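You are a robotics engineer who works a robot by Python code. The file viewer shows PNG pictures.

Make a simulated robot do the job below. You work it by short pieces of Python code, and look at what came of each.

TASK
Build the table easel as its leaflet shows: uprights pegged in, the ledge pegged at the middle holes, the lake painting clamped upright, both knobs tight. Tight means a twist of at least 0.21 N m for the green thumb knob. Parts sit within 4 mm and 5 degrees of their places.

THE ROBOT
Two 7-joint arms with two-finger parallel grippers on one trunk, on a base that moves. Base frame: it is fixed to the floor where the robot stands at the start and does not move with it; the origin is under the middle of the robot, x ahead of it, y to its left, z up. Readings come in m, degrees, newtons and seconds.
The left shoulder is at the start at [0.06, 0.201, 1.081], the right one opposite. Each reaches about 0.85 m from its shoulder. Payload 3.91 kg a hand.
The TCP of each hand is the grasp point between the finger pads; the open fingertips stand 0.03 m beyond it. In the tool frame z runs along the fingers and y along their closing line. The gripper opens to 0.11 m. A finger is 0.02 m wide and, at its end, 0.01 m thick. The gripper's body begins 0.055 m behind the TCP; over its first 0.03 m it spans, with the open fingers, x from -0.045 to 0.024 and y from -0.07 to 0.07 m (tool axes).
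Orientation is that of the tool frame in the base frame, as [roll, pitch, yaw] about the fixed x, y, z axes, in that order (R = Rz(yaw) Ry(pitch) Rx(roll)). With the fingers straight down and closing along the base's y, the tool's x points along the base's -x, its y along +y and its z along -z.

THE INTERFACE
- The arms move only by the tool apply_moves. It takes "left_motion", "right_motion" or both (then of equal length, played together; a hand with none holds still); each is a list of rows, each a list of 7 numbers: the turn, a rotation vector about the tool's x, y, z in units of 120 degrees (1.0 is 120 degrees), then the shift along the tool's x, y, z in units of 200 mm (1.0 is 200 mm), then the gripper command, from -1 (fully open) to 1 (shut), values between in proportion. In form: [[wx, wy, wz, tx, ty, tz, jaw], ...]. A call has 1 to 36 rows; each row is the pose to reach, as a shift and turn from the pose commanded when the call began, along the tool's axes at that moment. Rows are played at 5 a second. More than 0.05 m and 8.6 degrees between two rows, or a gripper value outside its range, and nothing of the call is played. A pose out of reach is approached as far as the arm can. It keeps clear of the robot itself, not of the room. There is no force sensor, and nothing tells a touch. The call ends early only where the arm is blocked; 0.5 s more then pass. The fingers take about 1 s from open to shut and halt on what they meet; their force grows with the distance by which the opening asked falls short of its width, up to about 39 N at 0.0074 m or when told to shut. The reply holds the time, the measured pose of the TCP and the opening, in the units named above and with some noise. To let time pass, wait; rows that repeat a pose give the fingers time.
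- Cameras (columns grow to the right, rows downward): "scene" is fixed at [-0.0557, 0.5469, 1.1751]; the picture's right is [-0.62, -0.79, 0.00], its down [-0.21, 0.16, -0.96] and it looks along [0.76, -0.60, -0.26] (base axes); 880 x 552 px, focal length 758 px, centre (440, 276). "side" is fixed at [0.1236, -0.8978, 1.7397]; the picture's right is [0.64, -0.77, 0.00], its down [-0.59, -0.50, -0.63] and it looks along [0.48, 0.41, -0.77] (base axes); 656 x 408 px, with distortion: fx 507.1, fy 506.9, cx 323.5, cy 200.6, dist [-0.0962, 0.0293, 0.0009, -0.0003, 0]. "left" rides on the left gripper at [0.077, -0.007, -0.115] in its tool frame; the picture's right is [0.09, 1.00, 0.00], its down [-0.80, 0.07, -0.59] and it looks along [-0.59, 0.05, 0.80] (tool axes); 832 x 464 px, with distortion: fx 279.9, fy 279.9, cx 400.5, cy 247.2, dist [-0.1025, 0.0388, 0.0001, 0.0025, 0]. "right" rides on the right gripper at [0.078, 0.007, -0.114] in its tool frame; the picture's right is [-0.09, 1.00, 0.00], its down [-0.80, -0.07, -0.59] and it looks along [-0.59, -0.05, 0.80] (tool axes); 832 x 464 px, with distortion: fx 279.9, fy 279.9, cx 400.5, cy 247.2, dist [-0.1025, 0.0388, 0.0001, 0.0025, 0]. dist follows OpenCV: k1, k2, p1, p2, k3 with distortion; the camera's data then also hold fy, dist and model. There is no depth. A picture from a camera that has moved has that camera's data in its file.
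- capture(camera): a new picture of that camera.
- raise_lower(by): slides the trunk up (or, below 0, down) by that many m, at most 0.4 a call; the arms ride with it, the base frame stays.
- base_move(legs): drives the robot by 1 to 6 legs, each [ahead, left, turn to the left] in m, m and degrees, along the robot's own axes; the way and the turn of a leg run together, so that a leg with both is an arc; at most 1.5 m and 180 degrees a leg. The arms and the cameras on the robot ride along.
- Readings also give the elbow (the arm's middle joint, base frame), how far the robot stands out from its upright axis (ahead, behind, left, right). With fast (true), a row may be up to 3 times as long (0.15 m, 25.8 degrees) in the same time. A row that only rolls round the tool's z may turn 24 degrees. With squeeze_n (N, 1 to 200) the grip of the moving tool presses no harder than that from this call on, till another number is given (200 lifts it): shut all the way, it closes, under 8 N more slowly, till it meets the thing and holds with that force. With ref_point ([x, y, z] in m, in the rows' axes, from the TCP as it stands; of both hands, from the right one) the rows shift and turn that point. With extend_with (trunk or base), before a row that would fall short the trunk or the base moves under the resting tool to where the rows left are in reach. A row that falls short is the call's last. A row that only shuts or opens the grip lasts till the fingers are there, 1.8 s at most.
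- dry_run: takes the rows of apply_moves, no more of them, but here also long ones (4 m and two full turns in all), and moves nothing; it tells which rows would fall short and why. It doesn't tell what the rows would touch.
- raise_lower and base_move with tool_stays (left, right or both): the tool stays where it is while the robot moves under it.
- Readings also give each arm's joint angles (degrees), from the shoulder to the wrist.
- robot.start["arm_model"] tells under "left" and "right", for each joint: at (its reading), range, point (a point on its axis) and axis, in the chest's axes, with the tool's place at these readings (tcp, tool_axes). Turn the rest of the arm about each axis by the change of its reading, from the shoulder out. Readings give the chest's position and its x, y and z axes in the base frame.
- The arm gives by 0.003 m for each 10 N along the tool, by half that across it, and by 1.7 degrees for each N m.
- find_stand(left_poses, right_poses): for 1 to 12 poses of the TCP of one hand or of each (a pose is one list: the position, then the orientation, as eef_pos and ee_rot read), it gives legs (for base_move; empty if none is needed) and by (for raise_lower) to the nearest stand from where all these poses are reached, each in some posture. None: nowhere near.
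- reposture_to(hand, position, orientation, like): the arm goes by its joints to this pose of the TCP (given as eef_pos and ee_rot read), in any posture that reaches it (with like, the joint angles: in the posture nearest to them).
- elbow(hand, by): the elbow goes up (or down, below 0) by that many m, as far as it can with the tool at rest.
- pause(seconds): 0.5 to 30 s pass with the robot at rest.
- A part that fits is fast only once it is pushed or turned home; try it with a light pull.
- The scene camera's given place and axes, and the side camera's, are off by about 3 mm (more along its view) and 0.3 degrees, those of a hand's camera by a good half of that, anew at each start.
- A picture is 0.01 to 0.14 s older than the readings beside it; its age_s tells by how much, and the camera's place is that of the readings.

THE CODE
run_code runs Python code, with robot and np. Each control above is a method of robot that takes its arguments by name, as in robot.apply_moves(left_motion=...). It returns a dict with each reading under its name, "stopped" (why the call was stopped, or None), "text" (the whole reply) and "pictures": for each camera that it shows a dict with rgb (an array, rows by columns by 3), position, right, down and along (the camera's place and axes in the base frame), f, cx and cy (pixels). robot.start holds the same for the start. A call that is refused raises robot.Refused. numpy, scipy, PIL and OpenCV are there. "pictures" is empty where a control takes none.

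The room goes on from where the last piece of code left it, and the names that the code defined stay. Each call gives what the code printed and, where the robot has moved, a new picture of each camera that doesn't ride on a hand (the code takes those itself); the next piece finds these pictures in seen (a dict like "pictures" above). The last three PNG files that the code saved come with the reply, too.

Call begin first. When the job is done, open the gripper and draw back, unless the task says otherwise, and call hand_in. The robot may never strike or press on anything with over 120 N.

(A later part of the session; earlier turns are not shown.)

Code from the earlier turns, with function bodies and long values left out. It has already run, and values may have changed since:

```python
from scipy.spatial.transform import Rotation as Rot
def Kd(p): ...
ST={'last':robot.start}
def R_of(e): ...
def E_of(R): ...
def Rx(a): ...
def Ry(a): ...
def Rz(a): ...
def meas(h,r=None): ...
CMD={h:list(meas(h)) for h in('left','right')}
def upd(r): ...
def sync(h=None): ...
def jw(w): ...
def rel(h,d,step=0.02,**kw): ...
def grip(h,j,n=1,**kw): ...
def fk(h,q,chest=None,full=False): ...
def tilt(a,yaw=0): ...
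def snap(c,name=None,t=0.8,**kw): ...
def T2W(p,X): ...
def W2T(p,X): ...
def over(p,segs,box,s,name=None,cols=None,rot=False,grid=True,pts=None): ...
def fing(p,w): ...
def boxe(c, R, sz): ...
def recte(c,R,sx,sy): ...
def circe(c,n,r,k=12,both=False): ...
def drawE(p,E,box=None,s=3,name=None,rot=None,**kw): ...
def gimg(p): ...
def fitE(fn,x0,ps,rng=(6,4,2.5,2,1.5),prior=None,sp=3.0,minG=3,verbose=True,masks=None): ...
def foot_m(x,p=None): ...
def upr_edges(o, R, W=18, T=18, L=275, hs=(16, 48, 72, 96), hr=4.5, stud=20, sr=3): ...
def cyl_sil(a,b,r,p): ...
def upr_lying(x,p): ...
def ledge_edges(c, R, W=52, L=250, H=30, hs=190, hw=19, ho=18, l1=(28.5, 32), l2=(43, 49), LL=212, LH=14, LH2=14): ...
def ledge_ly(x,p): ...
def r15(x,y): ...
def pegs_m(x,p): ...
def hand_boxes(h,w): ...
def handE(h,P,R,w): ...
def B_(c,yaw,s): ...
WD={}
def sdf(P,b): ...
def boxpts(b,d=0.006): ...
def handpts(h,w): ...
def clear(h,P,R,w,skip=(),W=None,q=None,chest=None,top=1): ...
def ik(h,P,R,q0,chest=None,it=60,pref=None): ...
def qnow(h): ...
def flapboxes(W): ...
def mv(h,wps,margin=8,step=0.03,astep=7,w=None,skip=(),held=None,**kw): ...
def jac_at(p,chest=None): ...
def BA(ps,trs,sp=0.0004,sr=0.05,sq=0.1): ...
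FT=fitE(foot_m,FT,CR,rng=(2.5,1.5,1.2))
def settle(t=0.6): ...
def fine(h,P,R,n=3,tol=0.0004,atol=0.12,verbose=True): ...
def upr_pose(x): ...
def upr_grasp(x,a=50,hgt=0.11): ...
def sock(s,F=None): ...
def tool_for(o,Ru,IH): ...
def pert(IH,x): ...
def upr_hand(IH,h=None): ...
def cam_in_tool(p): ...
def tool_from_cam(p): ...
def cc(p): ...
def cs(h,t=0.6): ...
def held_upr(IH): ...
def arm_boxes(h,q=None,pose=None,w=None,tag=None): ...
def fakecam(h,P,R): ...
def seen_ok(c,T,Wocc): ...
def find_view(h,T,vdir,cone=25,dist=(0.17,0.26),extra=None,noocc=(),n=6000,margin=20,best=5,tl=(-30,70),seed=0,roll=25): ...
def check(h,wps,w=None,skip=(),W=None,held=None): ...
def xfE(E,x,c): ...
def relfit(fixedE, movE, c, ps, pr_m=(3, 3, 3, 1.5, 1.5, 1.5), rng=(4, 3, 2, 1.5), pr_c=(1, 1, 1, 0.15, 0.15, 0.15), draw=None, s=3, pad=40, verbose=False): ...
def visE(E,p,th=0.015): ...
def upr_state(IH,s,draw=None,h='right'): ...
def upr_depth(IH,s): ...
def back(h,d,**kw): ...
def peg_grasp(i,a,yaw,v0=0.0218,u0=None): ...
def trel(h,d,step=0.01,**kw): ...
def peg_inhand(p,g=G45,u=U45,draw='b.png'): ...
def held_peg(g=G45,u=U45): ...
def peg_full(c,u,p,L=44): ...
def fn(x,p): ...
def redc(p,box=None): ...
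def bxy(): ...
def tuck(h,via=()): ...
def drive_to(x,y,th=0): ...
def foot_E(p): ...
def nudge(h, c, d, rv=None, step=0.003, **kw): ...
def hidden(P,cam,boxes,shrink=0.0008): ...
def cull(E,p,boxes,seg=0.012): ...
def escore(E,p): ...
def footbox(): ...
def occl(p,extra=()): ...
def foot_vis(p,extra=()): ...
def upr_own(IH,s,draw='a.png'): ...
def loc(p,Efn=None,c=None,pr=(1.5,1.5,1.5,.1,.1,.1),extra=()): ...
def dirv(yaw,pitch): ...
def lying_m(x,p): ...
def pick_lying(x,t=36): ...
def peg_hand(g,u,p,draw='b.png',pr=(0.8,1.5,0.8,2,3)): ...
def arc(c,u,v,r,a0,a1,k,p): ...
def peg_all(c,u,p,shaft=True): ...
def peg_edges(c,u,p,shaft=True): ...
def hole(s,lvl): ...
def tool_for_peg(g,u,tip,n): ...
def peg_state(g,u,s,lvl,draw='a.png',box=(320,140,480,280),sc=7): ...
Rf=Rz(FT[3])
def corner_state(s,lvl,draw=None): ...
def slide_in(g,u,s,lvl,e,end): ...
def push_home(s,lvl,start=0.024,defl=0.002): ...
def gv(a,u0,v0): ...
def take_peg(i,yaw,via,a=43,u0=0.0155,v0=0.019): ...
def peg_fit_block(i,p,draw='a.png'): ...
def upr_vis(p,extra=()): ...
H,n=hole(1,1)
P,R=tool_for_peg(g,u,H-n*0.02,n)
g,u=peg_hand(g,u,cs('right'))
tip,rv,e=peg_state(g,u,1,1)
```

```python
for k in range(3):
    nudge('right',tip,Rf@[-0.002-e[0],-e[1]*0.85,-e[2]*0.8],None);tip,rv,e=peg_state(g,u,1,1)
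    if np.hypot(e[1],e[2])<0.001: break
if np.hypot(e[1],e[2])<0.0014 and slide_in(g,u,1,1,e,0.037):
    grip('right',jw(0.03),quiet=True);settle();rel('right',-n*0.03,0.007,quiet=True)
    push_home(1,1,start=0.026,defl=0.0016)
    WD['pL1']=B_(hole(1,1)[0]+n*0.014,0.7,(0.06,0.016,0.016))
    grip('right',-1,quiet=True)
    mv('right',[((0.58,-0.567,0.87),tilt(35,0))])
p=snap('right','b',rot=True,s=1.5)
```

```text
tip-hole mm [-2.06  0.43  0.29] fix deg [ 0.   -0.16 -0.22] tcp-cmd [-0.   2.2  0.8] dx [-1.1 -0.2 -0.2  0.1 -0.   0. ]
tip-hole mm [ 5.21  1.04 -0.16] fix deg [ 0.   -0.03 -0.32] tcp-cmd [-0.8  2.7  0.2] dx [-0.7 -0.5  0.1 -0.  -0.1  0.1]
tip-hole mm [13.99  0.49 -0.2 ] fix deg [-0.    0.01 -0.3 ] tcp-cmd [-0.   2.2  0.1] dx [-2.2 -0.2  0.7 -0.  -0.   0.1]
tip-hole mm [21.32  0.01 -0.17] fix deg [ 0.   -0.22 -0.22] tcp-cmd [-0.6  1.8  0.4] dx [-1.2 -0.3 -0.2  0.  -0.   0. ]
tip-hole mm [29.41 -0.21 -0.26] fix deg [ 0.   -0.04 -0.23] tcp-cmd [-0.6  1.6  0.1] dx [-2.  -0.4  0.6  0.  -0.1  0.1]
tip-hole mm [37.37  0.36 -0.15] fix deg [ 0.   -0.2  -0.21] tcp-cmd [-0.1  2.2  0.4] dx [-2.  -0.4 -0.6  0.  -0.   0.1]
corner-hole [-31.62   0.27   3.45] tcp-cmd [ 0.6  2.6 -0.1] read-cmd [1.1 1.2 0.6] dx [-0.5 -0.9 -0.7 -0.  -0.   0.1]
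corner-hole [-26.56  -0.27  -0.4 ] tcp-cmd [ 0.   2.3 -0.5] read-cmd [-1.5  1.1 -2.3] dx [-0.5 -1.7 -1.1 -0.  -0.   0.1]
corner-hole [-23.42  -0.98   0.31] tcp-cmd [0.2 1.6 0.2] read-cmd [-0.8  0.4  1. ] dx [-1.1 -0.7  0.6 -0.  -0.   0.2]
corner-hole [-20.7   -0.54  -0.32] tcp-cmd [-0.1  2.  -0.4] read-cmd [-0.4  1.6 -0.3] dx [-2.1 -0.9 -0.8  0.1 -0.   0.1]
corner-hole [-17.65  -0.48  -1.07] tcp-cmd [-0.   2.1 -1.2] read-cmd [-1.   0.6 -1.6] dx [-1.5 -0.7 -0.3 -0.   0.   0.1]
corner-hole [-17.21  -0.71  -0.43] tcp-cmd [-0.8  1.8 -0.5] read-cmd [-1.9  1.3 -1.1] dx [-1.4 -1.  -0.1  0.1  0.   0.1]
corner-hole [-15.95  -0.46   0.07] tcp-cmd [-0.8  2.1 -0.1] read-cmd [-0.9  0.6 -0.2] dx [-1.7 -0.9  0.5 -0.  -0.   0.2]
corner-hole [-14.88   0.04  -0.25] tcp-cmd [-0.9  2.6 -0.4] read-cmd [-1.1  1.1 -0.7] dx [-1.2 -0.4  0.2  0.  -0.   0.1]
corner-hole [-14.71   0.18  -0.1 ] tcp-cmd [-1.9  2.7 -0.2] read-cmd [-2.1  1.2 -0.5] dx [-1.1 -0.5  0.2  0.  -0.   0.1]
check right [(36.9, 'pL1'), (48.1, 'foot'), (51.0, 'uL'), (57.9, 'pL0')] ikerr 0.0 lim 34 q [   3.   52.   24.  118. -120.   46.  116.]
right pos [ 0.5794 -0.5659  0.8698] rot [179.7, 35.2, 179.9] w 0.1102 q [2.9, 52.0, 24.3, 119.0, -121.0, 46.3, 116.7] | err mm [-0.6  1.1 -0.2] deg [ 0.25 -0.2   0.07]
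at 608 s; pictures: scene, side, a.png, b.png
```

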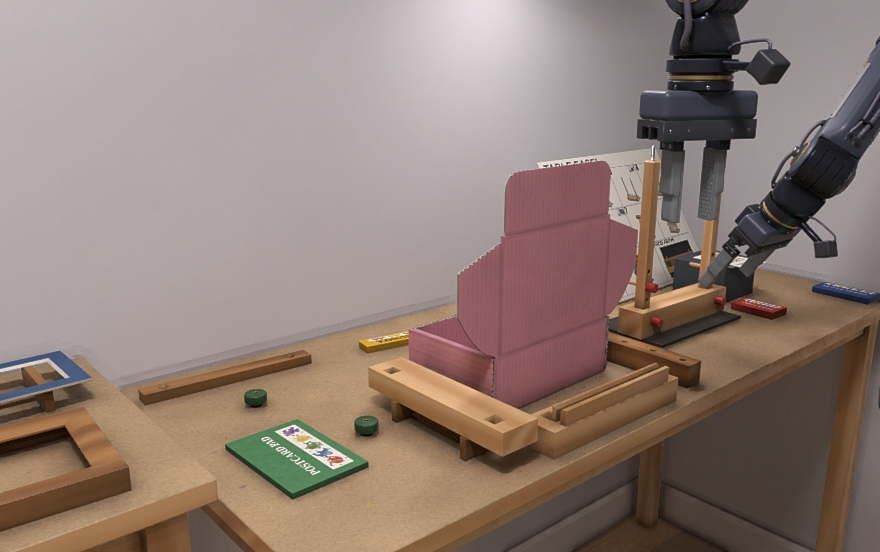

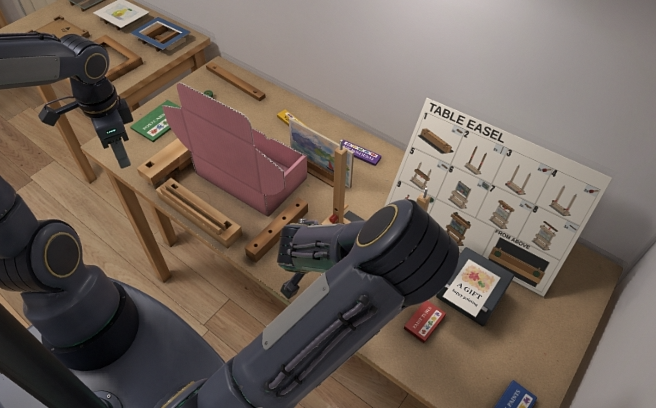

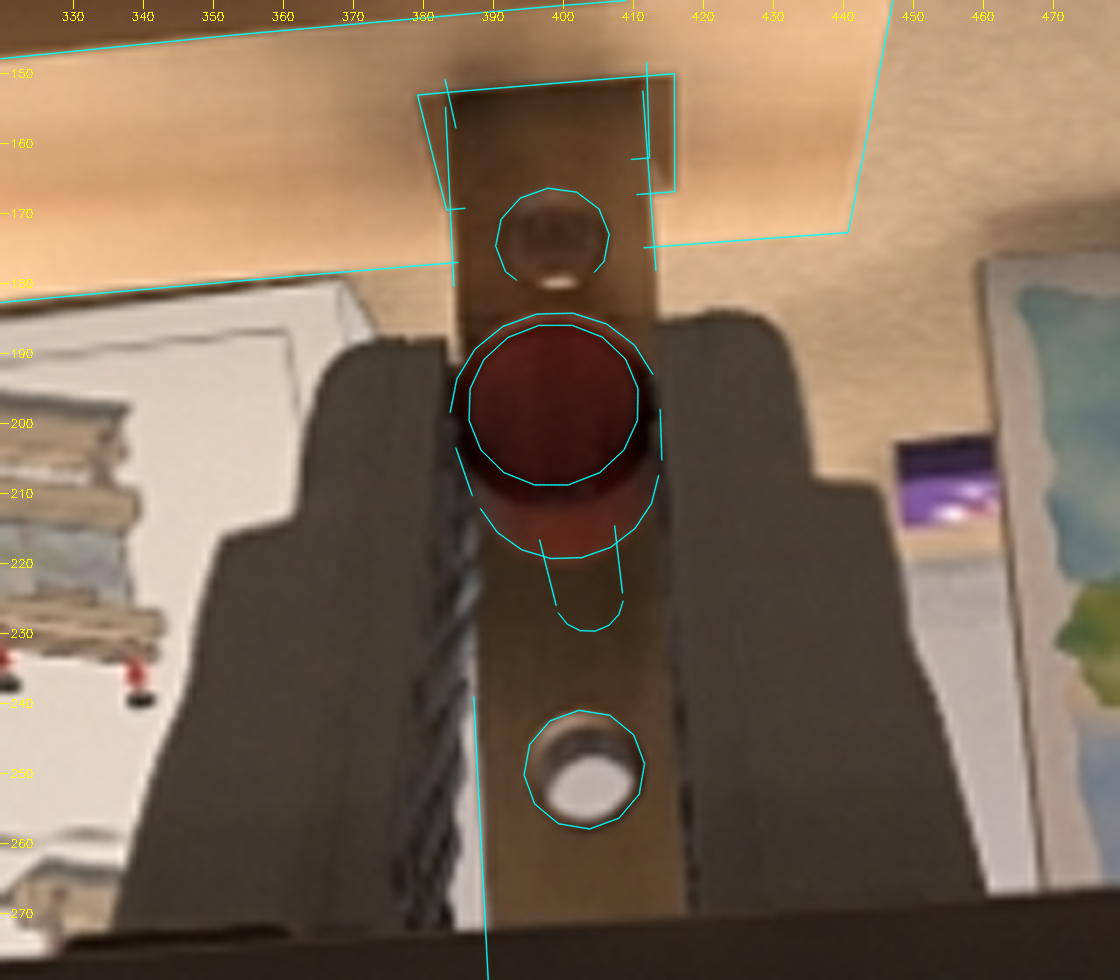

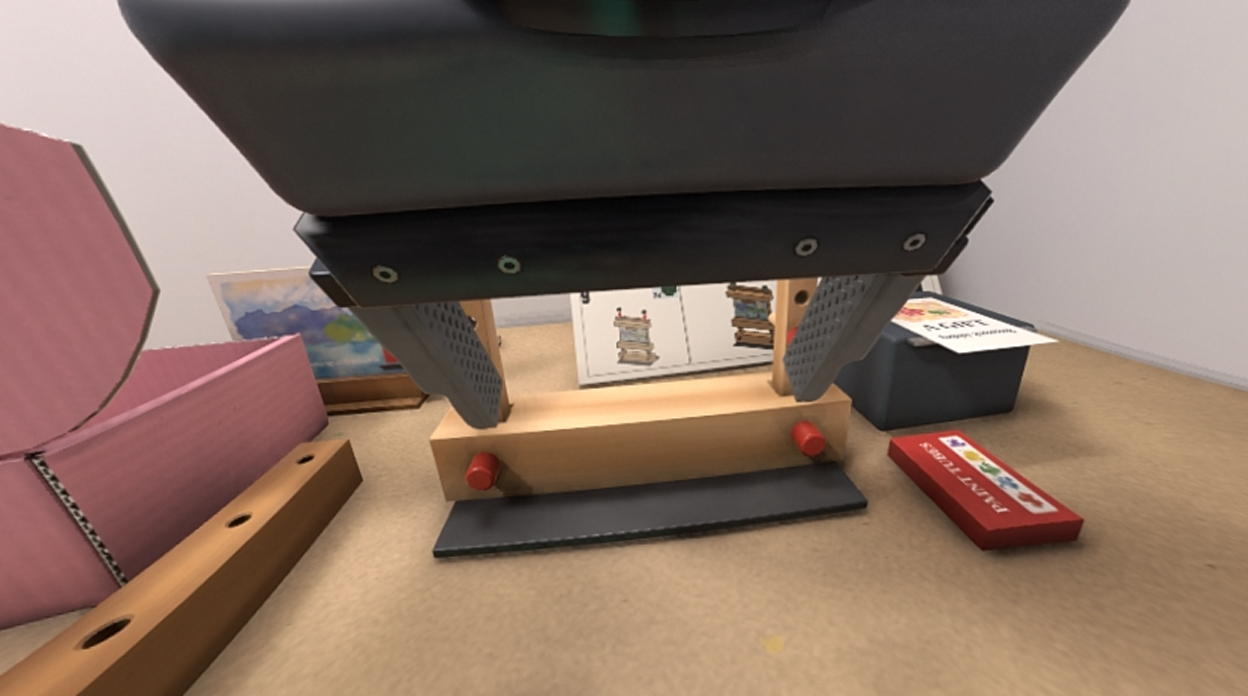

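```python
Rf=Rz(FT[3]);FC=np.array(FT[:3])*1e-3
LFIN=FC+Rf@[-0.0083,0,0]+[0,0,0.038+0.008+0.034]
for lean in(0,8,12,16):
    for off in(0,0.008,0.016,0.028):
        R=tilt(-lean,FT[3]-90);P=LFIN+Rf@[0,-off,0]+[0,0,0.03]-R[:,2]*0.03-[0,0,0.02]
        q,e=ik('left',P,R,[10,60,30,80,-50,50,-45])
        print(lean,off,clear('left',P,R,0.06,q=q,top=2),np.round(q))
mv('right',[((0.54,-0.62,0.98),tilt(45,0)),((0.56,-0.62,1.06),tilt(65,8))])
p=cs('right')
def upr_top_E(s,p,lx=0,ly=0,L=242,stud=23):
    so,sR=sock(s);R=Rx(-ly)@Ry(lx)@sR;o=so-[0,0,0.017]
    E=boxe(o+R[:,2]*(0.017+(L-2)/2e3),R,np.array([0.018,0.018,(L-2)*1e-3]))
    t=o+R[:,2]*(0.017+L*1e-3)
    return E+cyl_sil(t,t+R[:,2]*(stud-2)*1e-3,0.003,p)
drawE(p,upr_top_E(1,p)+upr_top_E(-1,p),(200,0,700,300),2.8,'a.png');
```

```text
0 0 [(-7.3, 'uL'), (41.0, 'uR')] [-17.  77.  29.  46. -48.  77. -43.]
0 0.008 [(-7.3, 'uL'), (33.0, 'uR')] [-18.  78.  29.  44. -47.  78. -43.]
0 0.016 [(-7.3, 'uL'), (25.0, 'uR')] [-19.  79.  29.  42. -47.  78. -43.]
0 0.028 [(3.6, 'uL'), (13.0, 'uR')] [-21.  80.  29.  39. -47.  79. -43.]
8 0 [(1.2, 'uL'), (22.0, 'uR')] [-23.  81.  26.  38. -49.  85. -43.]
8 0.008 [(7.4, 'uL'), (14.0, 'uR')] [-24.  82.  26.  36. -49.  85. -44.]
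8 0.016 [(6.0, 'uR'), (15.4, 'uL')] [-25.  83.  26.  33. -49.  86. -44.]
8 0.028 [(-6.0, 'uR'), (27.3, 'uL')] [-26.  86.  26.  28. -49.  88. -45.]
12 0 [(10.8, 'uR'), (13.6, 'uL')] [-25.  83.  24.  33. -50.  89. -44.]
12 0.008 [(3.9, 'uR'), (20.9, 'uL')] [-26.  85.  24.  30. -50.  90. -45.]
12 0.016 [(-3.1, 'uR'), (28.6, 'uL')] [-27.  86.  24.  27. -50.  91. -45.]
12 0.028 [(-8.4, 'uR'), (40.4, 'uL')] [-29.  89.  24.  21. -50.  93. -47.]
16 0 [(-0.7, 'uR'), (27.2, 'uL')] [-28.  87.  22.  27. -51.  93. -46.]
16 0.008 [(-6.0, 'uR'), (34.6, 'uL')] [-29.  88.  22.  23. -51.  94. -47.]
16 0.016 [(-8.4, 'uR'), (42.3, 'uL')] [-30.  91.  22.  19. -51.  96. -48.]
16 0.028 [(-7.3, 'uR'), (53.9, 'uL')] [-33.  96.  22.   8. -51.  99. -52.]
check right [(68.9, 'pR1'), (70.1, 'pL1'), (79.3, 'uR'), (91.9, 'uL')] ikerr 0.0 lim 14 q [  17.   18.   35.  138. -149.   42.  132.]
right pos [ 0.5591 -0.6195  1.0608] rot [180.0, 64.9, -171.8] w 0.1102 q [16.8, 17.9, 35.7, 137.9, -148.0, 42.7, 131.7] | err mm [-0.9  0.5  0.8] deg [-0.01  0.1   0.2 ]
at 611 s; pictures: scene, side, a.png
```

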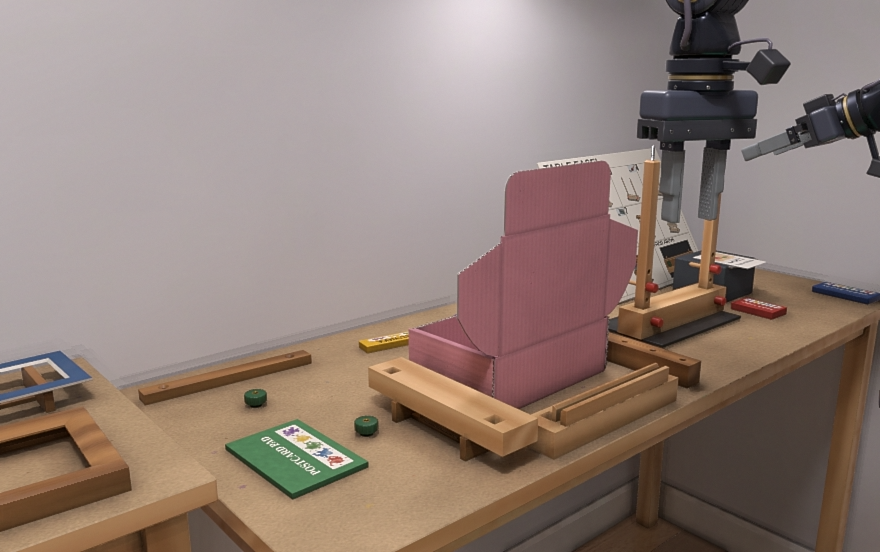

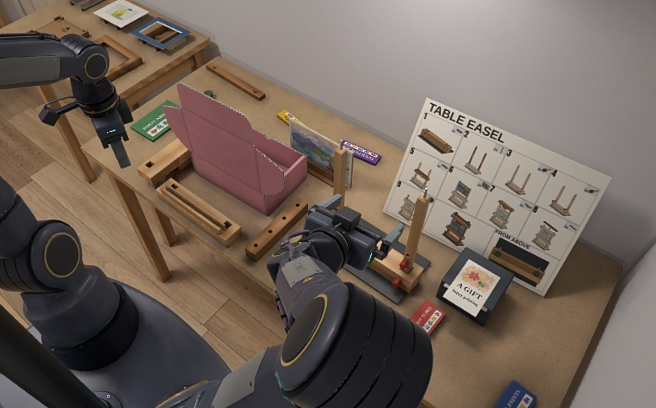

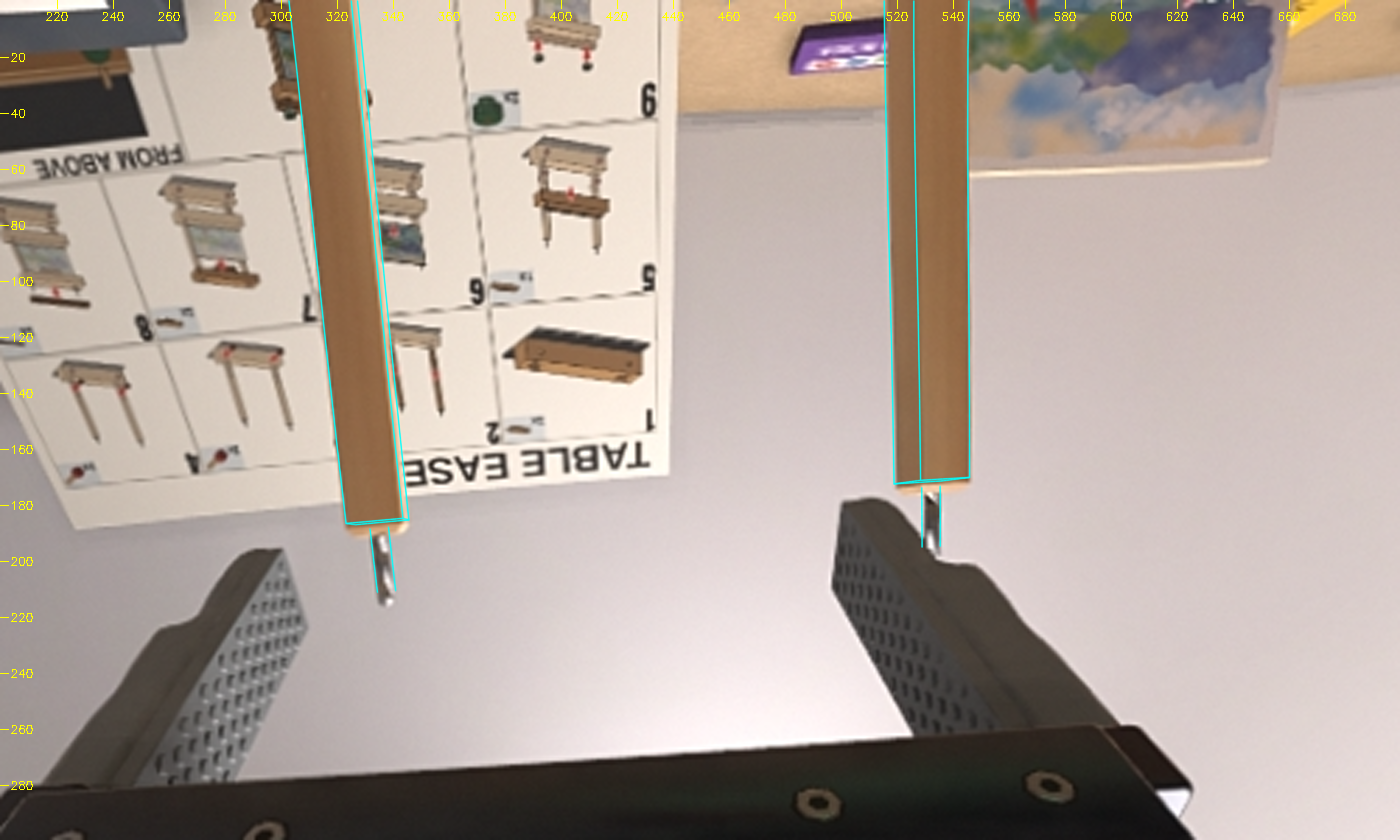

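```python
print(ST['last']['right_elbow'])
mv('right',[((0.50,-0.68,1.03),tilt(35,0)),((0.42,-0.76,1.03),tilt(0,0))])
r=upd(robot.elbow(hand='right',by=0.05));print(r['right_elbow'],r['right_joint angles'])
drive_to(0.17,-0.50)
LEAN=10
Rg=tilt(-LEAN,2.0-90)
grip('left',jw(0.075),quiet=True)
mv('left',[((0.50,-0.17,0.95),tilt(0,-70)),((0.514,-0.185,0.86),Rg)])
p1=cs('left')
def ledge_pose(x,p=None): return ledge_edges(np.array(x[:3])*1e-3,Rz(x[3]),51,250,34,190,18.4,17,(27.8,30.9),(41.5,49.3),208,19,17.5)
def lp(x,p): return ledge_pose(x)[:20]
LG2=fitE(lp,[522.5,-175,775,182],[p1],prior=[4,4,1,2],rng=(5,3,2,1.5));drawE(p1,lp(LG2,p1),(250,0,550,290),3.5,'a.png');
```

```text
[0.2503, -0.8251, 1.3708]
check right [(90.7, 'uR'), (129.0, 'uL'), (208.8, 'wallr/arm'), (211.4, 'pR1')] ikerr 0.0001 lim 14 q [ 24.   1.  20. 122. -24.  58.   9.]
right pos [ 0.4194 -0.7607  1.0295] rot [180.0, 0.2, -179.6] w 0.1102 q [23.7, 0.6, 20.2, 121.8, -24.0, 58.5, 8.3] | err mm [-0.6 -0.7 -0.5] deg [ 0.  -0.2  0.4]
[0.1621, -0.7414, 1.4123] [-79.6, 10.2, -89.7, 121.9, -12.0, 54.9, -4.2]
None [0.1706, -0.4973, 0.1] [0.374, 0.287, 0.396, 0.346] [0.1717, -0.4956, 1.0825]
check left [(23.7, 'lid'), (24.1, 'flap4'), (27.5, 'flap5'), (28.0, 'flap3')] ikerr 0.0 lim 26 q [ 19.  30.   5. 126. -67.  35. -43.]
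left pos [ 0.5128 -0.1867  0.8613] rot [179.9, -9.9, 92.2] w 0.0752 q [17.9, 29.5, 3.5, 126.9, -66.1, 33.9, -43.1] | err mm [-1.2 -1.7  1.3] deg [-0.1  -0.1   0.18]
fit [ 523.36 -174.09  775.16  182.04] n 158 med 0.28 sd [0.09 0.24 0.49 0.08]
at 622 s; pictures: scene, side, a.png
```

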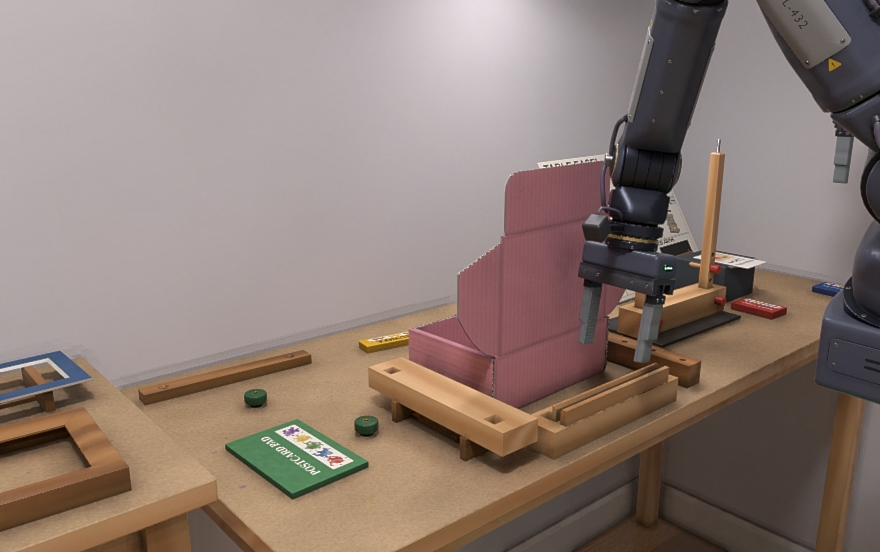

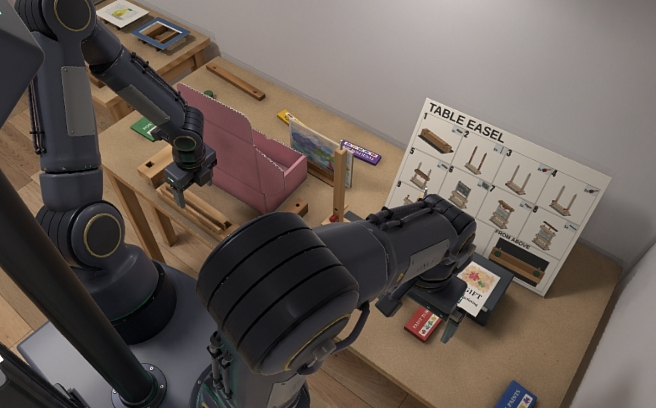

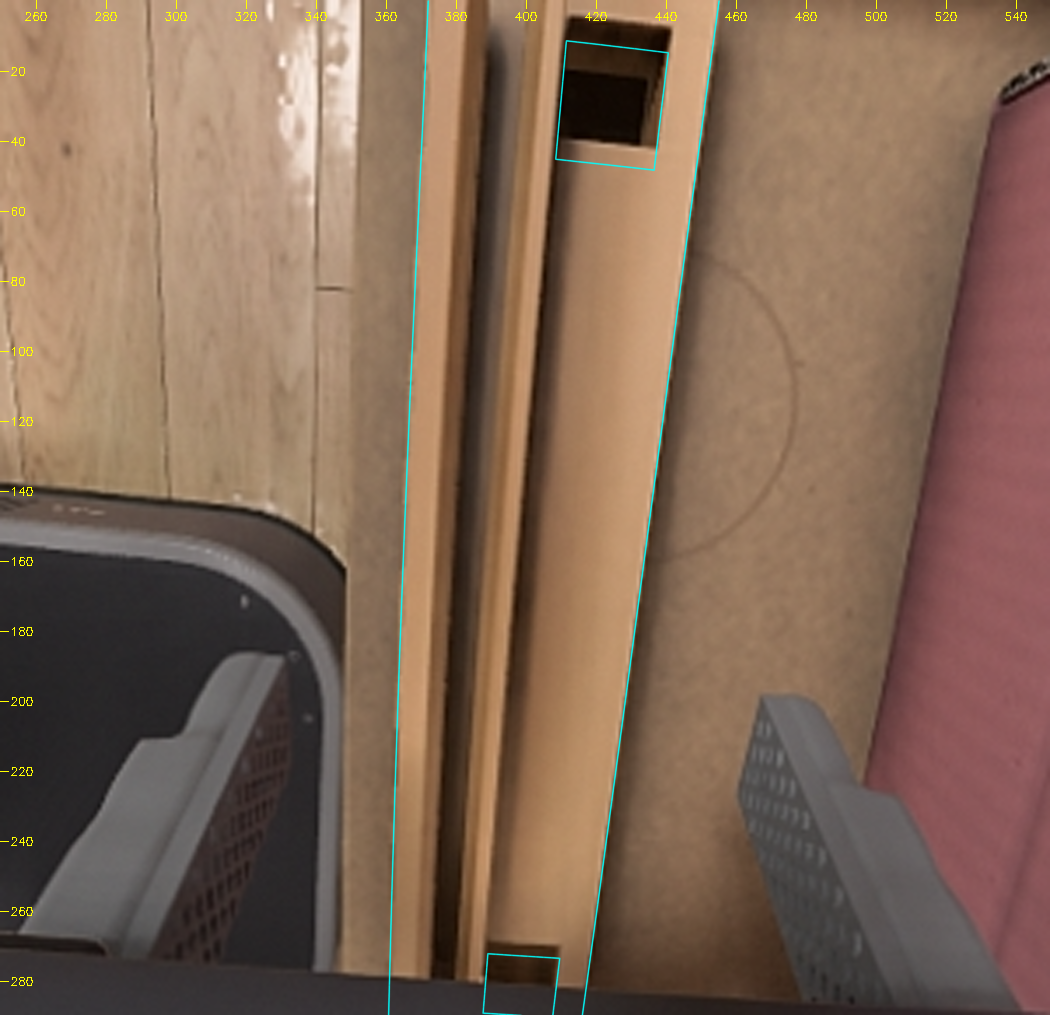

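```python
LG2=fitE(lp,[523.3,-170.5,775,182],[p1],prior=[4,4,0.6,2],rng=(3,2,1.5));drawE(p1,lp(LG2,p1),(250,0,550,290),3.5,'a.png')
RL=Rz(LG2[3]);lc=np.array(LG2[:3])*1e-3+RL@[0.0085,0,0];Rg=tilt(-LEAN,LG2[3]-270)
Pg=lc+Rz(LG2[3]-180)@[0,-0.005,0]+[0,0,-0.021]-Rg[:,2]*0.03;print(Pg)
off=CMD['left'][0]-p1['tcp'][0]
grip('left',jw(0.064),quiet=True)
mv('left',[(Pg+off+[0,0,0.035],Rg),(Pg+off,Rg)],margin=3,step=0.01)
p2=cs('left');print(p2['tcp'][0]-Pg)
grip('left',1,squeeze_n=200);p3=cs('left')
x=fitE(lp,LG2,[p3],prior=[2,1,0.5,0.3],rng=(3,2,1.5));drawE(p3,lp(x,p3),(250,0,550,290),3.5,'b.png')
P,R=p3['tcp'];IHL=(R.T@(np.array(x[:3])*1e-3-P),R.T@Rz(x[3]));print(IHL)
```

```text
fit [ 523.23 -170.45  775.08  182.04] n 173 med 0.25 sd [0.09 0.15 0.34 0.07]
[ 0.5151 -0.181   0.7836]
check left [(6.7, 'ledge'), (7.7, 'lips'), (9.1, 'table'), (22.7, 'lid')] ikerr 0.0 lim 26 q [ 16.  45.  -5. 123. -86.  25. -24.]
left pos [ 0.5134 -0.1816  0.7817] rot [-179.9, -9.9, 92.2] w 0.064 q [17.1, 44.6, -4.1, 123.2, -86.2, 25.3, -24.0] | err mm [-1.3 -0.6 -0.7] deg [-0.1   0.09  0.18]
[ 0.0003  0.0013 -0.0022]
left pos [ 0.5141 -0.1825  0.7819] rot [-179.9, -10.2, 92.2] w 0.0505 q [16.7, 44.7, -4.3, 123.4, -86.8, 25.5, -23.0] | err mm [-0.6 -1.5 -0.5] deg [0.2  0.11 0.18]
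fit [ 522.29 -171.27  776.46  182.  ] n 83 med 0.39 sd [0.09 0.23 0.28 0.1 ]
(array([0.0087, 0.0086, 0.0069]), array([[ 0.0027, -0.9842,  0.1771],
       [-1.    , -0.0033, -0.003 ],
       [ 0.0035, -0.1771, -0.9842]]))
at 628 s; pictures: scene, side, a.png, b.png
```

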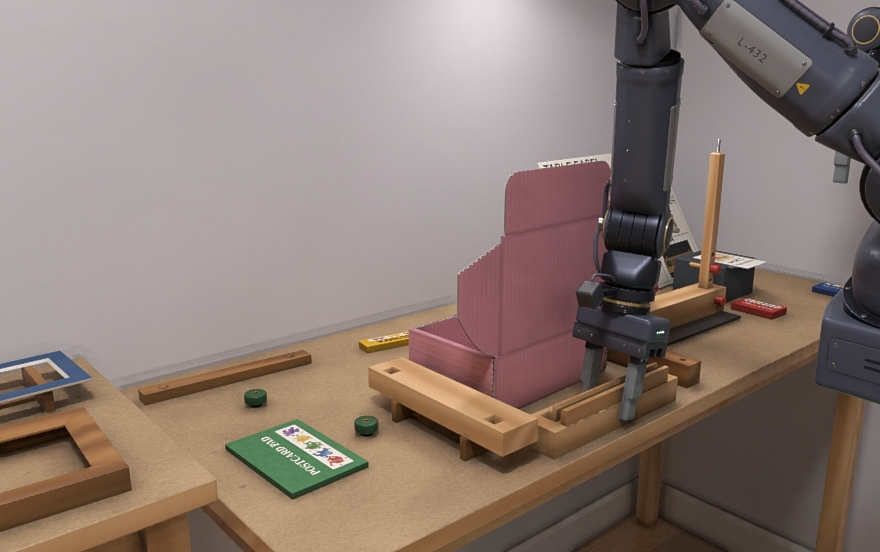

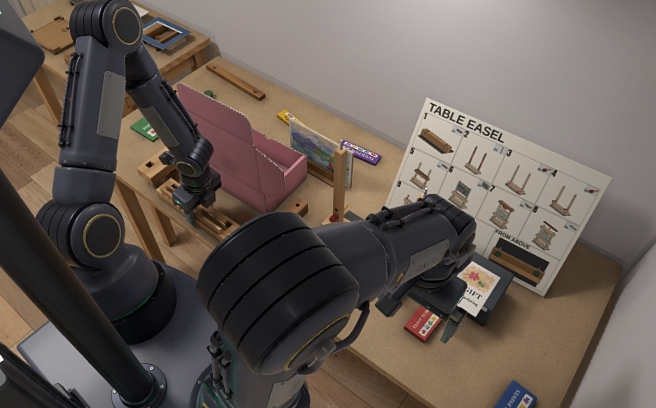

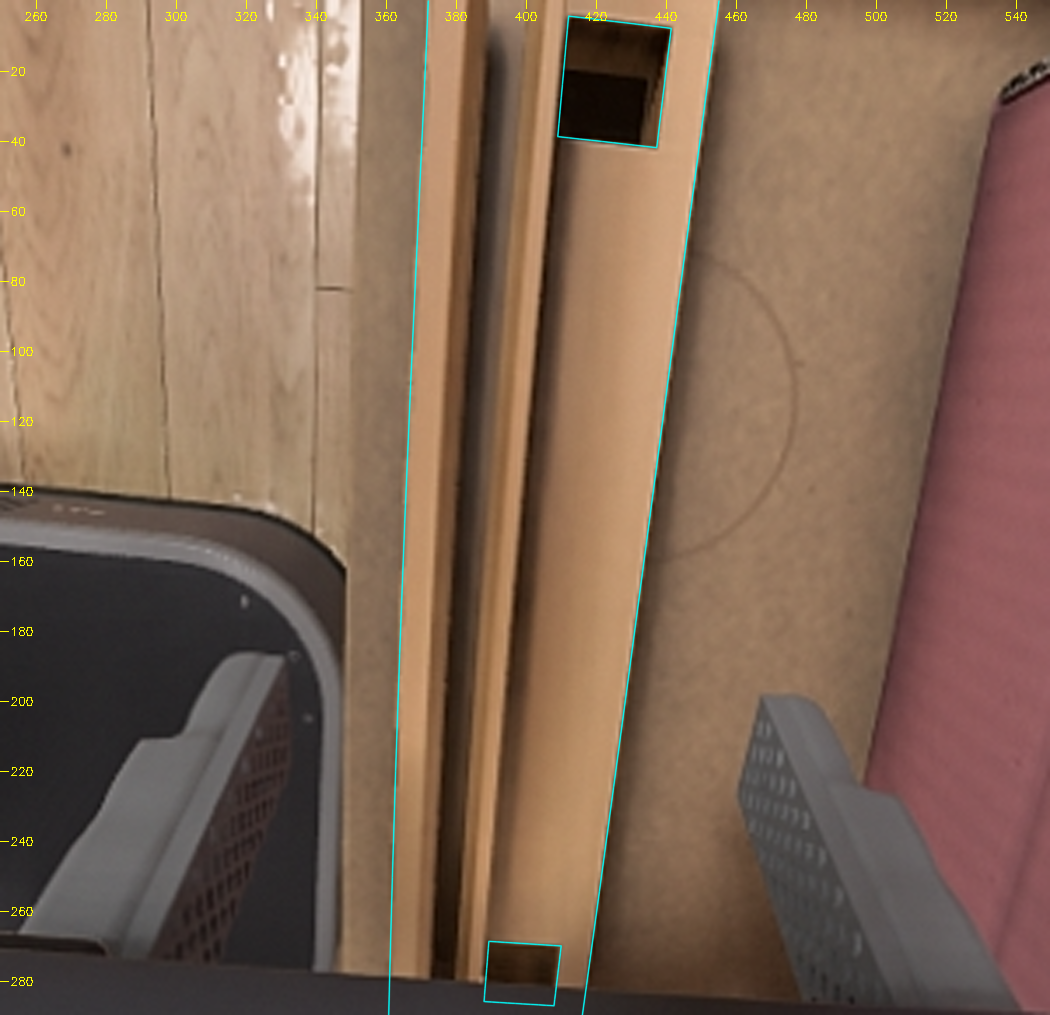

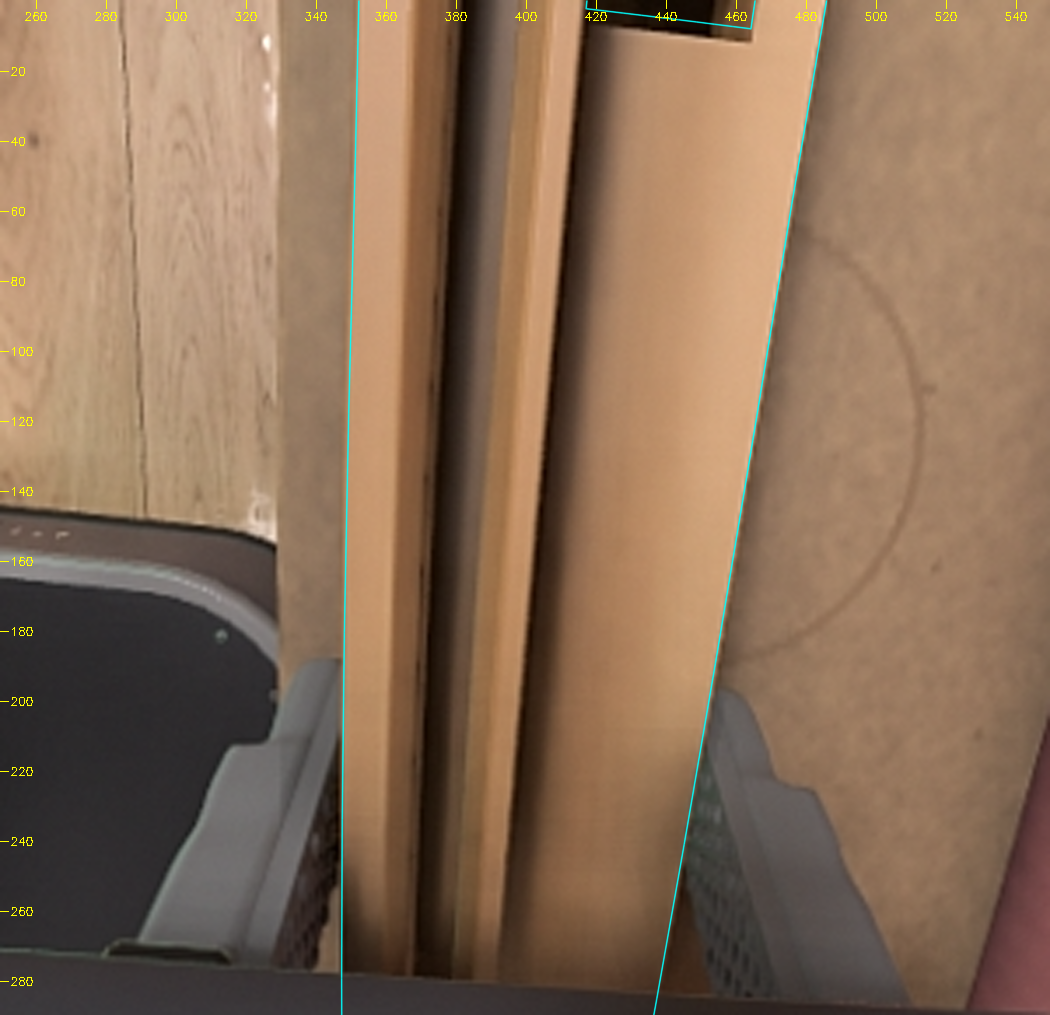

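```python
IHL=(R.T@(np.array([522.3,-172.2,775.2])*1e-3-P),R.T@Rz(182.02))
def held_box(IH,c,s): return boxpts((IH[0]+IH[1]@np.array(c),IH[1],np.array(s)),0.01)
hl=np.vstack([held_box(IHL,(0.0085,0,-0.017),(0.051,0.25,0.034)),held_box(IHL,(0.022,0,0.009),(0.023,0.208,0.019))])
WD.pop('ledge');WD.pop('lips')
rel('left',(0,0,0.04),0.008)
RLF=Rz(FT[3]+180);UTOP=FC[2]+0.242
P,R=tool_for(np.r_[FC[:2],UTOP+0.023+0.034+0.015],RLF,IHL)
mv('left',[((0.51,-0.20,0.95),None),((0.52,-0.35,1.10),None),((0.60,-0.55,1.135),R),(P+[0,0,0.015],R),(P,R)],held=hl,margin=10,step=0.02)
print(ST['last']['chest position'])
Pv,Rv=np.array([0.56,-0.70,1.085]),tilt(62,25)
q,e=ik('right',Pv,Rv,[25,15,30,130,-130,40,100]);print(np.round(q),e,clear('right',Pv,Rv,0.11,W={**WD,**arm_boxes('left')},q=q,top=3),fk('right',q,None,True)[2][3])
check('right',[((0.50,-0.76,1.06),tilt(30,10)),(Pv,Rv)])
```

```text
left pos [ 0.515  -0.1833  0.8235] rot [-179.9, -10.2, 92.2] w 0.0505 q [17.4, 36.7, -0.4, 125.3, -74.8, 29.7, -35.1] | err mm [ 0.3 -2.3  1.1] deg [0.2  0.11 0.18]
check left [(15.0, 'held/uL'), (15.0, 'held/uR'), (23.4, 'lid'), (23.8, 'flap3')] ikerr 0.0 lim 11 q [-30.  59.  26.  46. -42. 102. -40.]
left pos [ 0.6798 -0.5772  1.1142] rot [-179.8, -10.0, 90.9] w 0.0505 q [-30.5, 58.6, 25.8, 46.7, -41.6, 101.5, -39.6] | err mm [ 1.3 -0.5  1.2] deg [-0.2   0.02  0.07]
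[0.1728, -0.4987, 1.081]
[ -57.  -23.  -58.  143. -163.    4.  118.] 0.00012474583132567125 [(90.3, 'leftH1'), (93.4, 'leftH0'), (96.4, 'uR')] [ 0.1601 -0.9087  1.3369]
check right [(90.3, 'leftH1'), (93.4, 'leftH0'), (96.4, 'uR'), (106.5, 'leftH4')] ikerr 0.0037 lim 1 q [-128.   13. -145.  143.  101.   30. -138.]
at 637 s; pictures: scene, side
```

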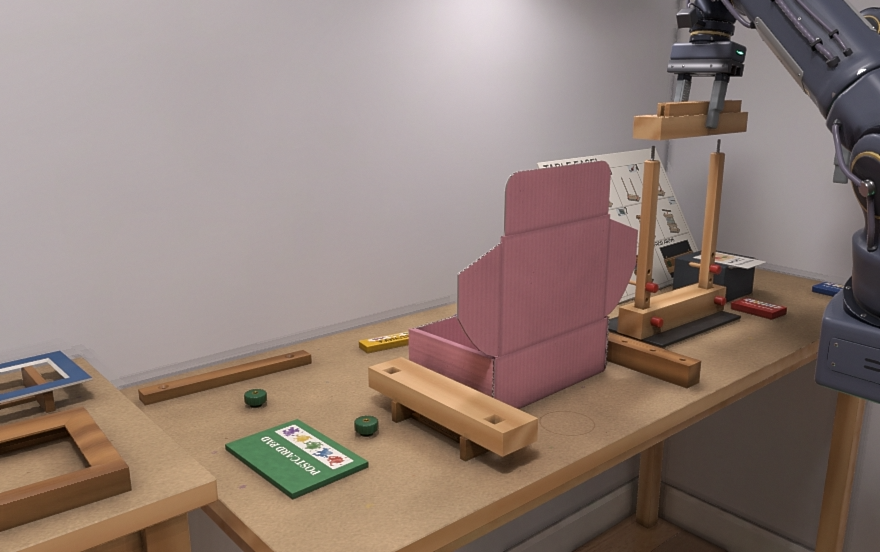

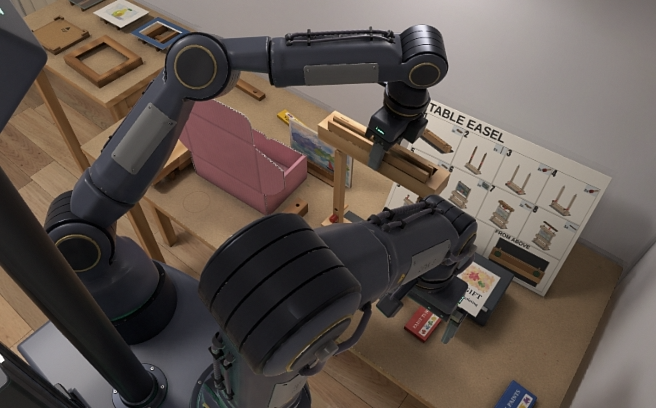

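```python
P0,R0=meas('right')
r=upd(robot.reposture_to(hand='right',position=P0.tolist(),orientation=E_of(R0).tolist(),like=[24,1,20,122,-24,58,8]));sync('right');print(r['stopped'],r['right_joint angles'],r['right_elbow'])
sl,sr=sock(1)[0],sock(-1)[0]
T=[np.r_[s[:2],z] for s in(sl,sr) for z in(UTOP-0.01,UTOP+0.04)]+[np.r_[sr[:2]+[-0.034,-0.03],UTOP+0.07]]
ex={'led':(np.r_[FC[:2]+[-0.008,0],UTOP+0.06],Rf,np.array([0.051,0.25,0.055]))}
VW=find_view('right',T,(0.8,0.6,-0.05),cone=35,dist=(0.22,0.32),extra=ex,noocc=('led','uL','uR'),n=20000,tl=(20,85),margin=30)
```

```text
None [-4.4, 0.5, -8.1, 122.2, -23.7, 58.0, 8.1] [0.236, -0.817, 1.3992]
100 [ 0.5325 -0.6307  1.0806] [ 166.   53. -122.] [ -15.    3.  -25.  125.   46.   54. -106.] (51.7, 'led') 0.262 [ 0.78  0.62 -0.12]
103 [ 0.6013 -0.7201  1.097 ] [-167.   67. -148.] [-51.  -8. -60. 140. -39. -20.  -4.] (42.6, 'led') 0.267 [ 0.77  0.63 -0.04]
103 [ 0.5972 -0.6922  1.1197] [-178.   75. -151.] [-76. -27. -75. 140. -19. -15. -32.] (34.6, 'led') 0.253 [ 0.8   0.6  -0.07]
103 [ 0.5373 -0.6102  1.0866] [-176.   70. -108.] [ -44.   12.  -63.  133.   76.   64. -143.] (38.0, 'leftH1') 0.243 [0.82 0.57 0.01]
103 [ 0.5405 -0.6404  1.1161] [-179.   73. -102.] [ -24.   11.  -47.  123.   63.   77. -135.] (41.6, 'leftH1') 0.248 [ 0.71  0.7  -0.08]
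at 642 s; pictures: scene, side
```

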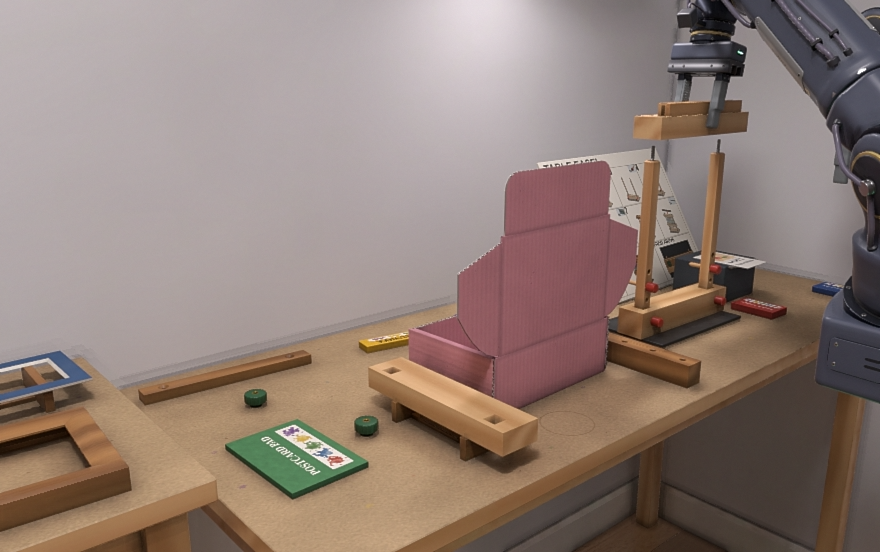

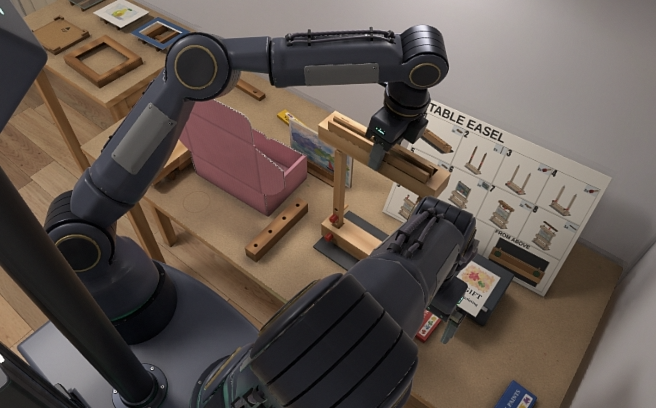

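```python
Pv,Rv=np.array([0.515,-0.655,1.085]),R_of([168,55,-124])
mv('right',[((0.48,-0.72,1.05),tilt(25,45)),(Pv,Rv)],margin=25)
def led_world(IH,pl):
    P,R=pl['tcp'];return P+R@IH[0],R@IH[1]
def ledge_E(c,R): return ledge_edges(c,R,51,250,34,190,18.4,17,(27.8,30.9),(41.5,49.3),208,19,17.5)
def ledge_state(draw='a.png',low=False):
    pl=cs('left');pr=cs('right',0.5);c,R=led_world(IHL,pl);lb=(c+R@[0.0085,0,-0.017],R,np.array([0.051,0.25,0.034]))
    hb=[b for k,b in arm_boxes('left',pose=pl['tcp']).items() if 'H' in k][:4]
    FE=cull(upr_top_E(1,pr)+upr_top_E(-1,pr),pr,[lb]+hb);ME=cull(ledge_E(c,R)[:12]+ledge_E(c,R)[-12:],pr,hb+[lb])
    x=relfit(lambda p:FE,lambda p:ME,c,[pr],pr_m=(1,2.5,2,.3,.2,.15),rng=(4,3,2,1.5))
    drawE(pr,xfE(FE+xfE(ME,x[:6],c),x[6:12],c),(120,20,620,300),2.8,draw)
    c2=c+x[:3]*1e-3;R2=Rot.from_rotvec(np.radians(x[3:6])).as_matrix()@R
    f=lambda c,R:(np.round(Rf.T@(c-FC)*1e3,1),np.round(np.degrees(Rot.from_matrix(R@RLF.T).as_rotvec()),2))
    print('ledge fit',*f(c2,R2),'kin',*f(c,R),'tcp-cmd',np.round((pl['tcp'][0]-CMD['left'][0])*1e3,1),'cam',np.round(x[6:9],1));return c2,R2,c,R
ledge_state();
```

```text
check right [(91.3, 'leftH1'), (91.7, 'leftH0'), (94.2, 'uR'), (102.7, 'leftH5')] ikerr 0.0 lim 18 q [ -28.   -3.  -43.  129.   44.   54. -108.]
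right pos [ 0.5148 -0.6569  1.0852] rot [168.2, 54.8, -124.0] w 0.1102 q [-26.9, -3.6, -42.0, 129.1, 43.7, 53.8, -107.5] | err mm [-0.2 -1.9  0.2] deg [-0.23  0.02 -0.16]
ledge fit [  1.   -0.1 312.9] [-0.1   0.08 -0.06] kin [  1.3  -0.2 313.1] [-0.04  0.1  -0.01] tcp-cmd [ 1.3 -0.2 -0.9] cam [ 0.4 -0.8  1.6]
at 646 s; pictures: scene, side, a.png
```

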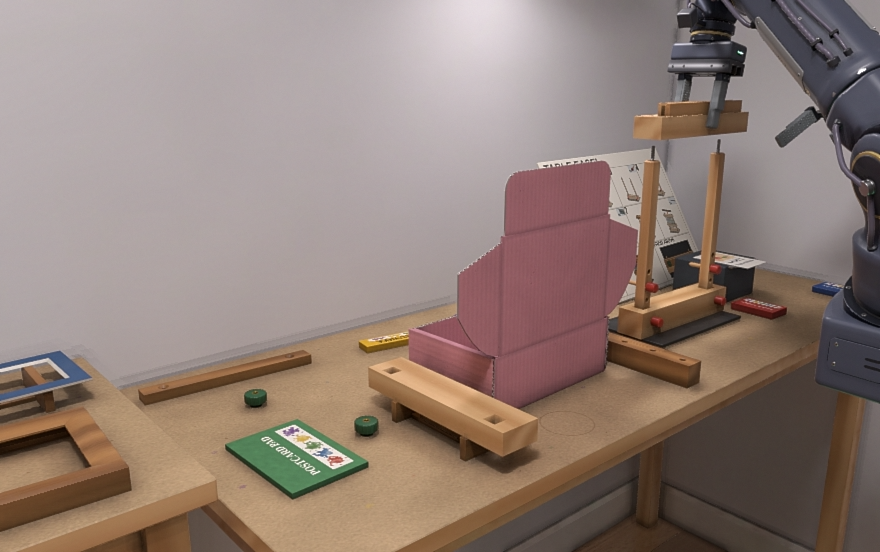

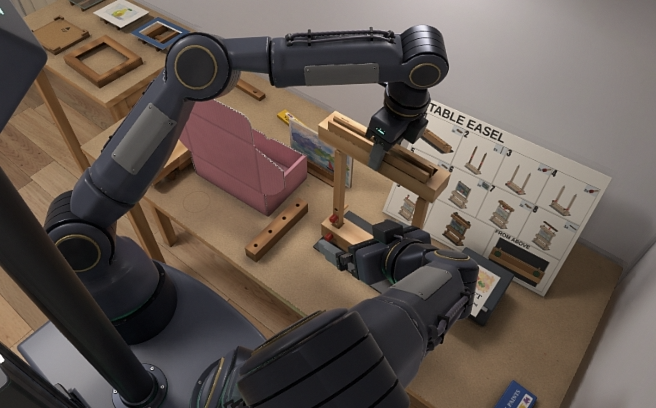

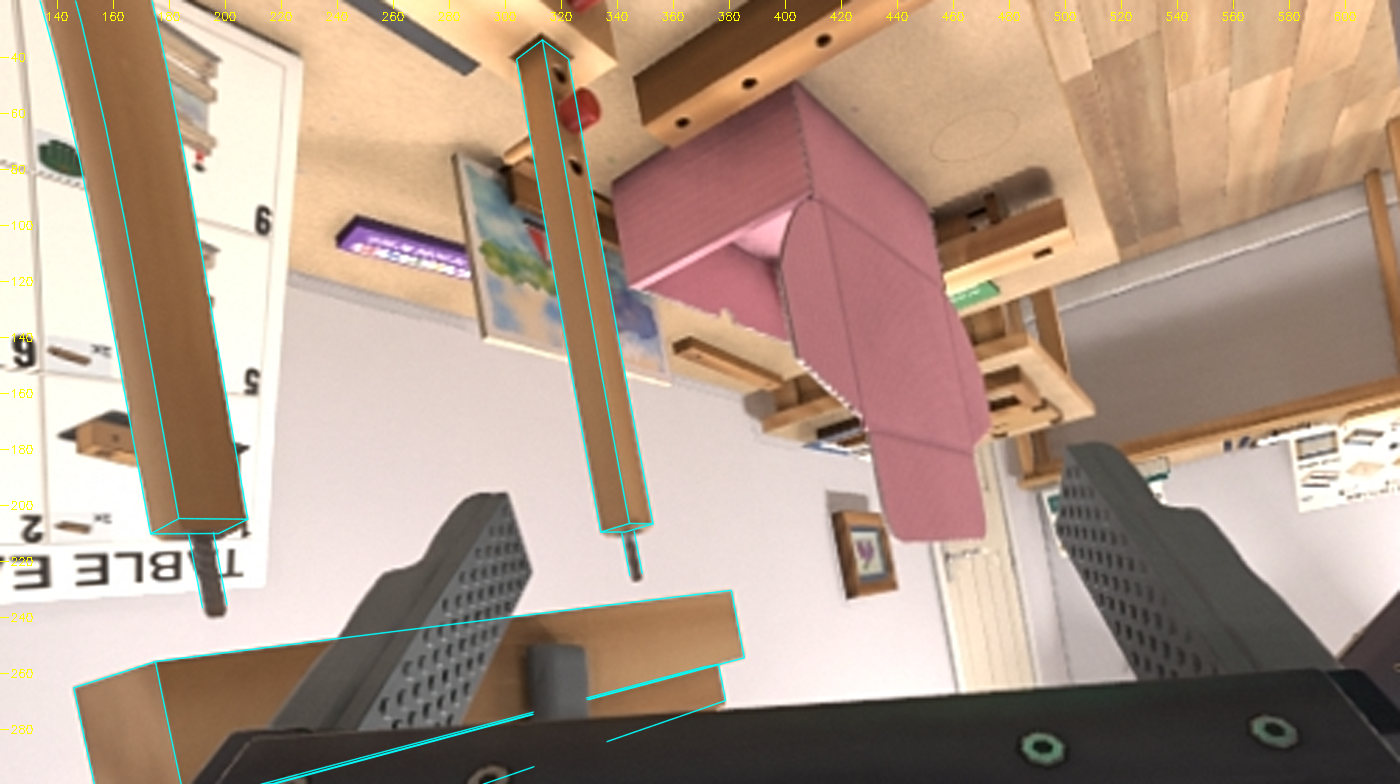

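```python
rel('left',(-0.0008,0,-0.032),0.005,quiet=True);c2,R2,c,R=ledge_state()
e=Rf.T@(c2-FC)
if np.abs(e[:2]).max()<0.002:
    for d in(0.008,0.008,0.012,0.02):
        z0=c[2];rel('left',(0,0,-d),0.002 if d<0.015 else 0.004,quiet=True);c2,R2,c,R=ledge_state()
        if z0-c[2]<d-0.0028: print('BLOCKED');break
```

```text
ledge fit [ -0.4   1.3 284. ] [0.06 0.01 0.  ] kin [ -0.2   0.1 283.3] [-0.07  0.03  0.03] tcp-cmd [0.6 0.1 1.3] cam [ 0.3 -0.8 -1. ]
ledge fit [  0.6   0.5 274.5] [ 0.12  0.05 -0.02] kin [  0.8   1.4 273.4] [-0.06 -0.09 -0.04] tcp-cmd [ 1.5  1.4 -0.6] cam [ 0.2  0.4 -0.4]
ledge fit [  0.2   0.6 267. ] [0.05 0.15 0.03] kin [  0.8   1.2 266.5] [-0.1   0.07  0.02] tcp-cmd [1.6 1.2 0.5] cam [ 0.2  0.1 -0.4]
ledge fit [ -0.3   0.3 255.5] [ 0.09  0.1  -0.05] kin [ -0.1  -0.1 254.5] [-0.11  0.09 -0.05] tcp-cmd [ 0.7 -0.1  0.5] cam [ 0.3 -0.1 -0.5]
ledge fit [ -0.3   0.6 234.4] [0.11 0.01 0.01] kin [ -0.3   2.  234.4] [-0.12  0.01  0.02] tcp-cmd [0.5 2.  0.4] cam [0.2 0.8 0.4]
at 659 s; pictures: scene, side, a.png
```

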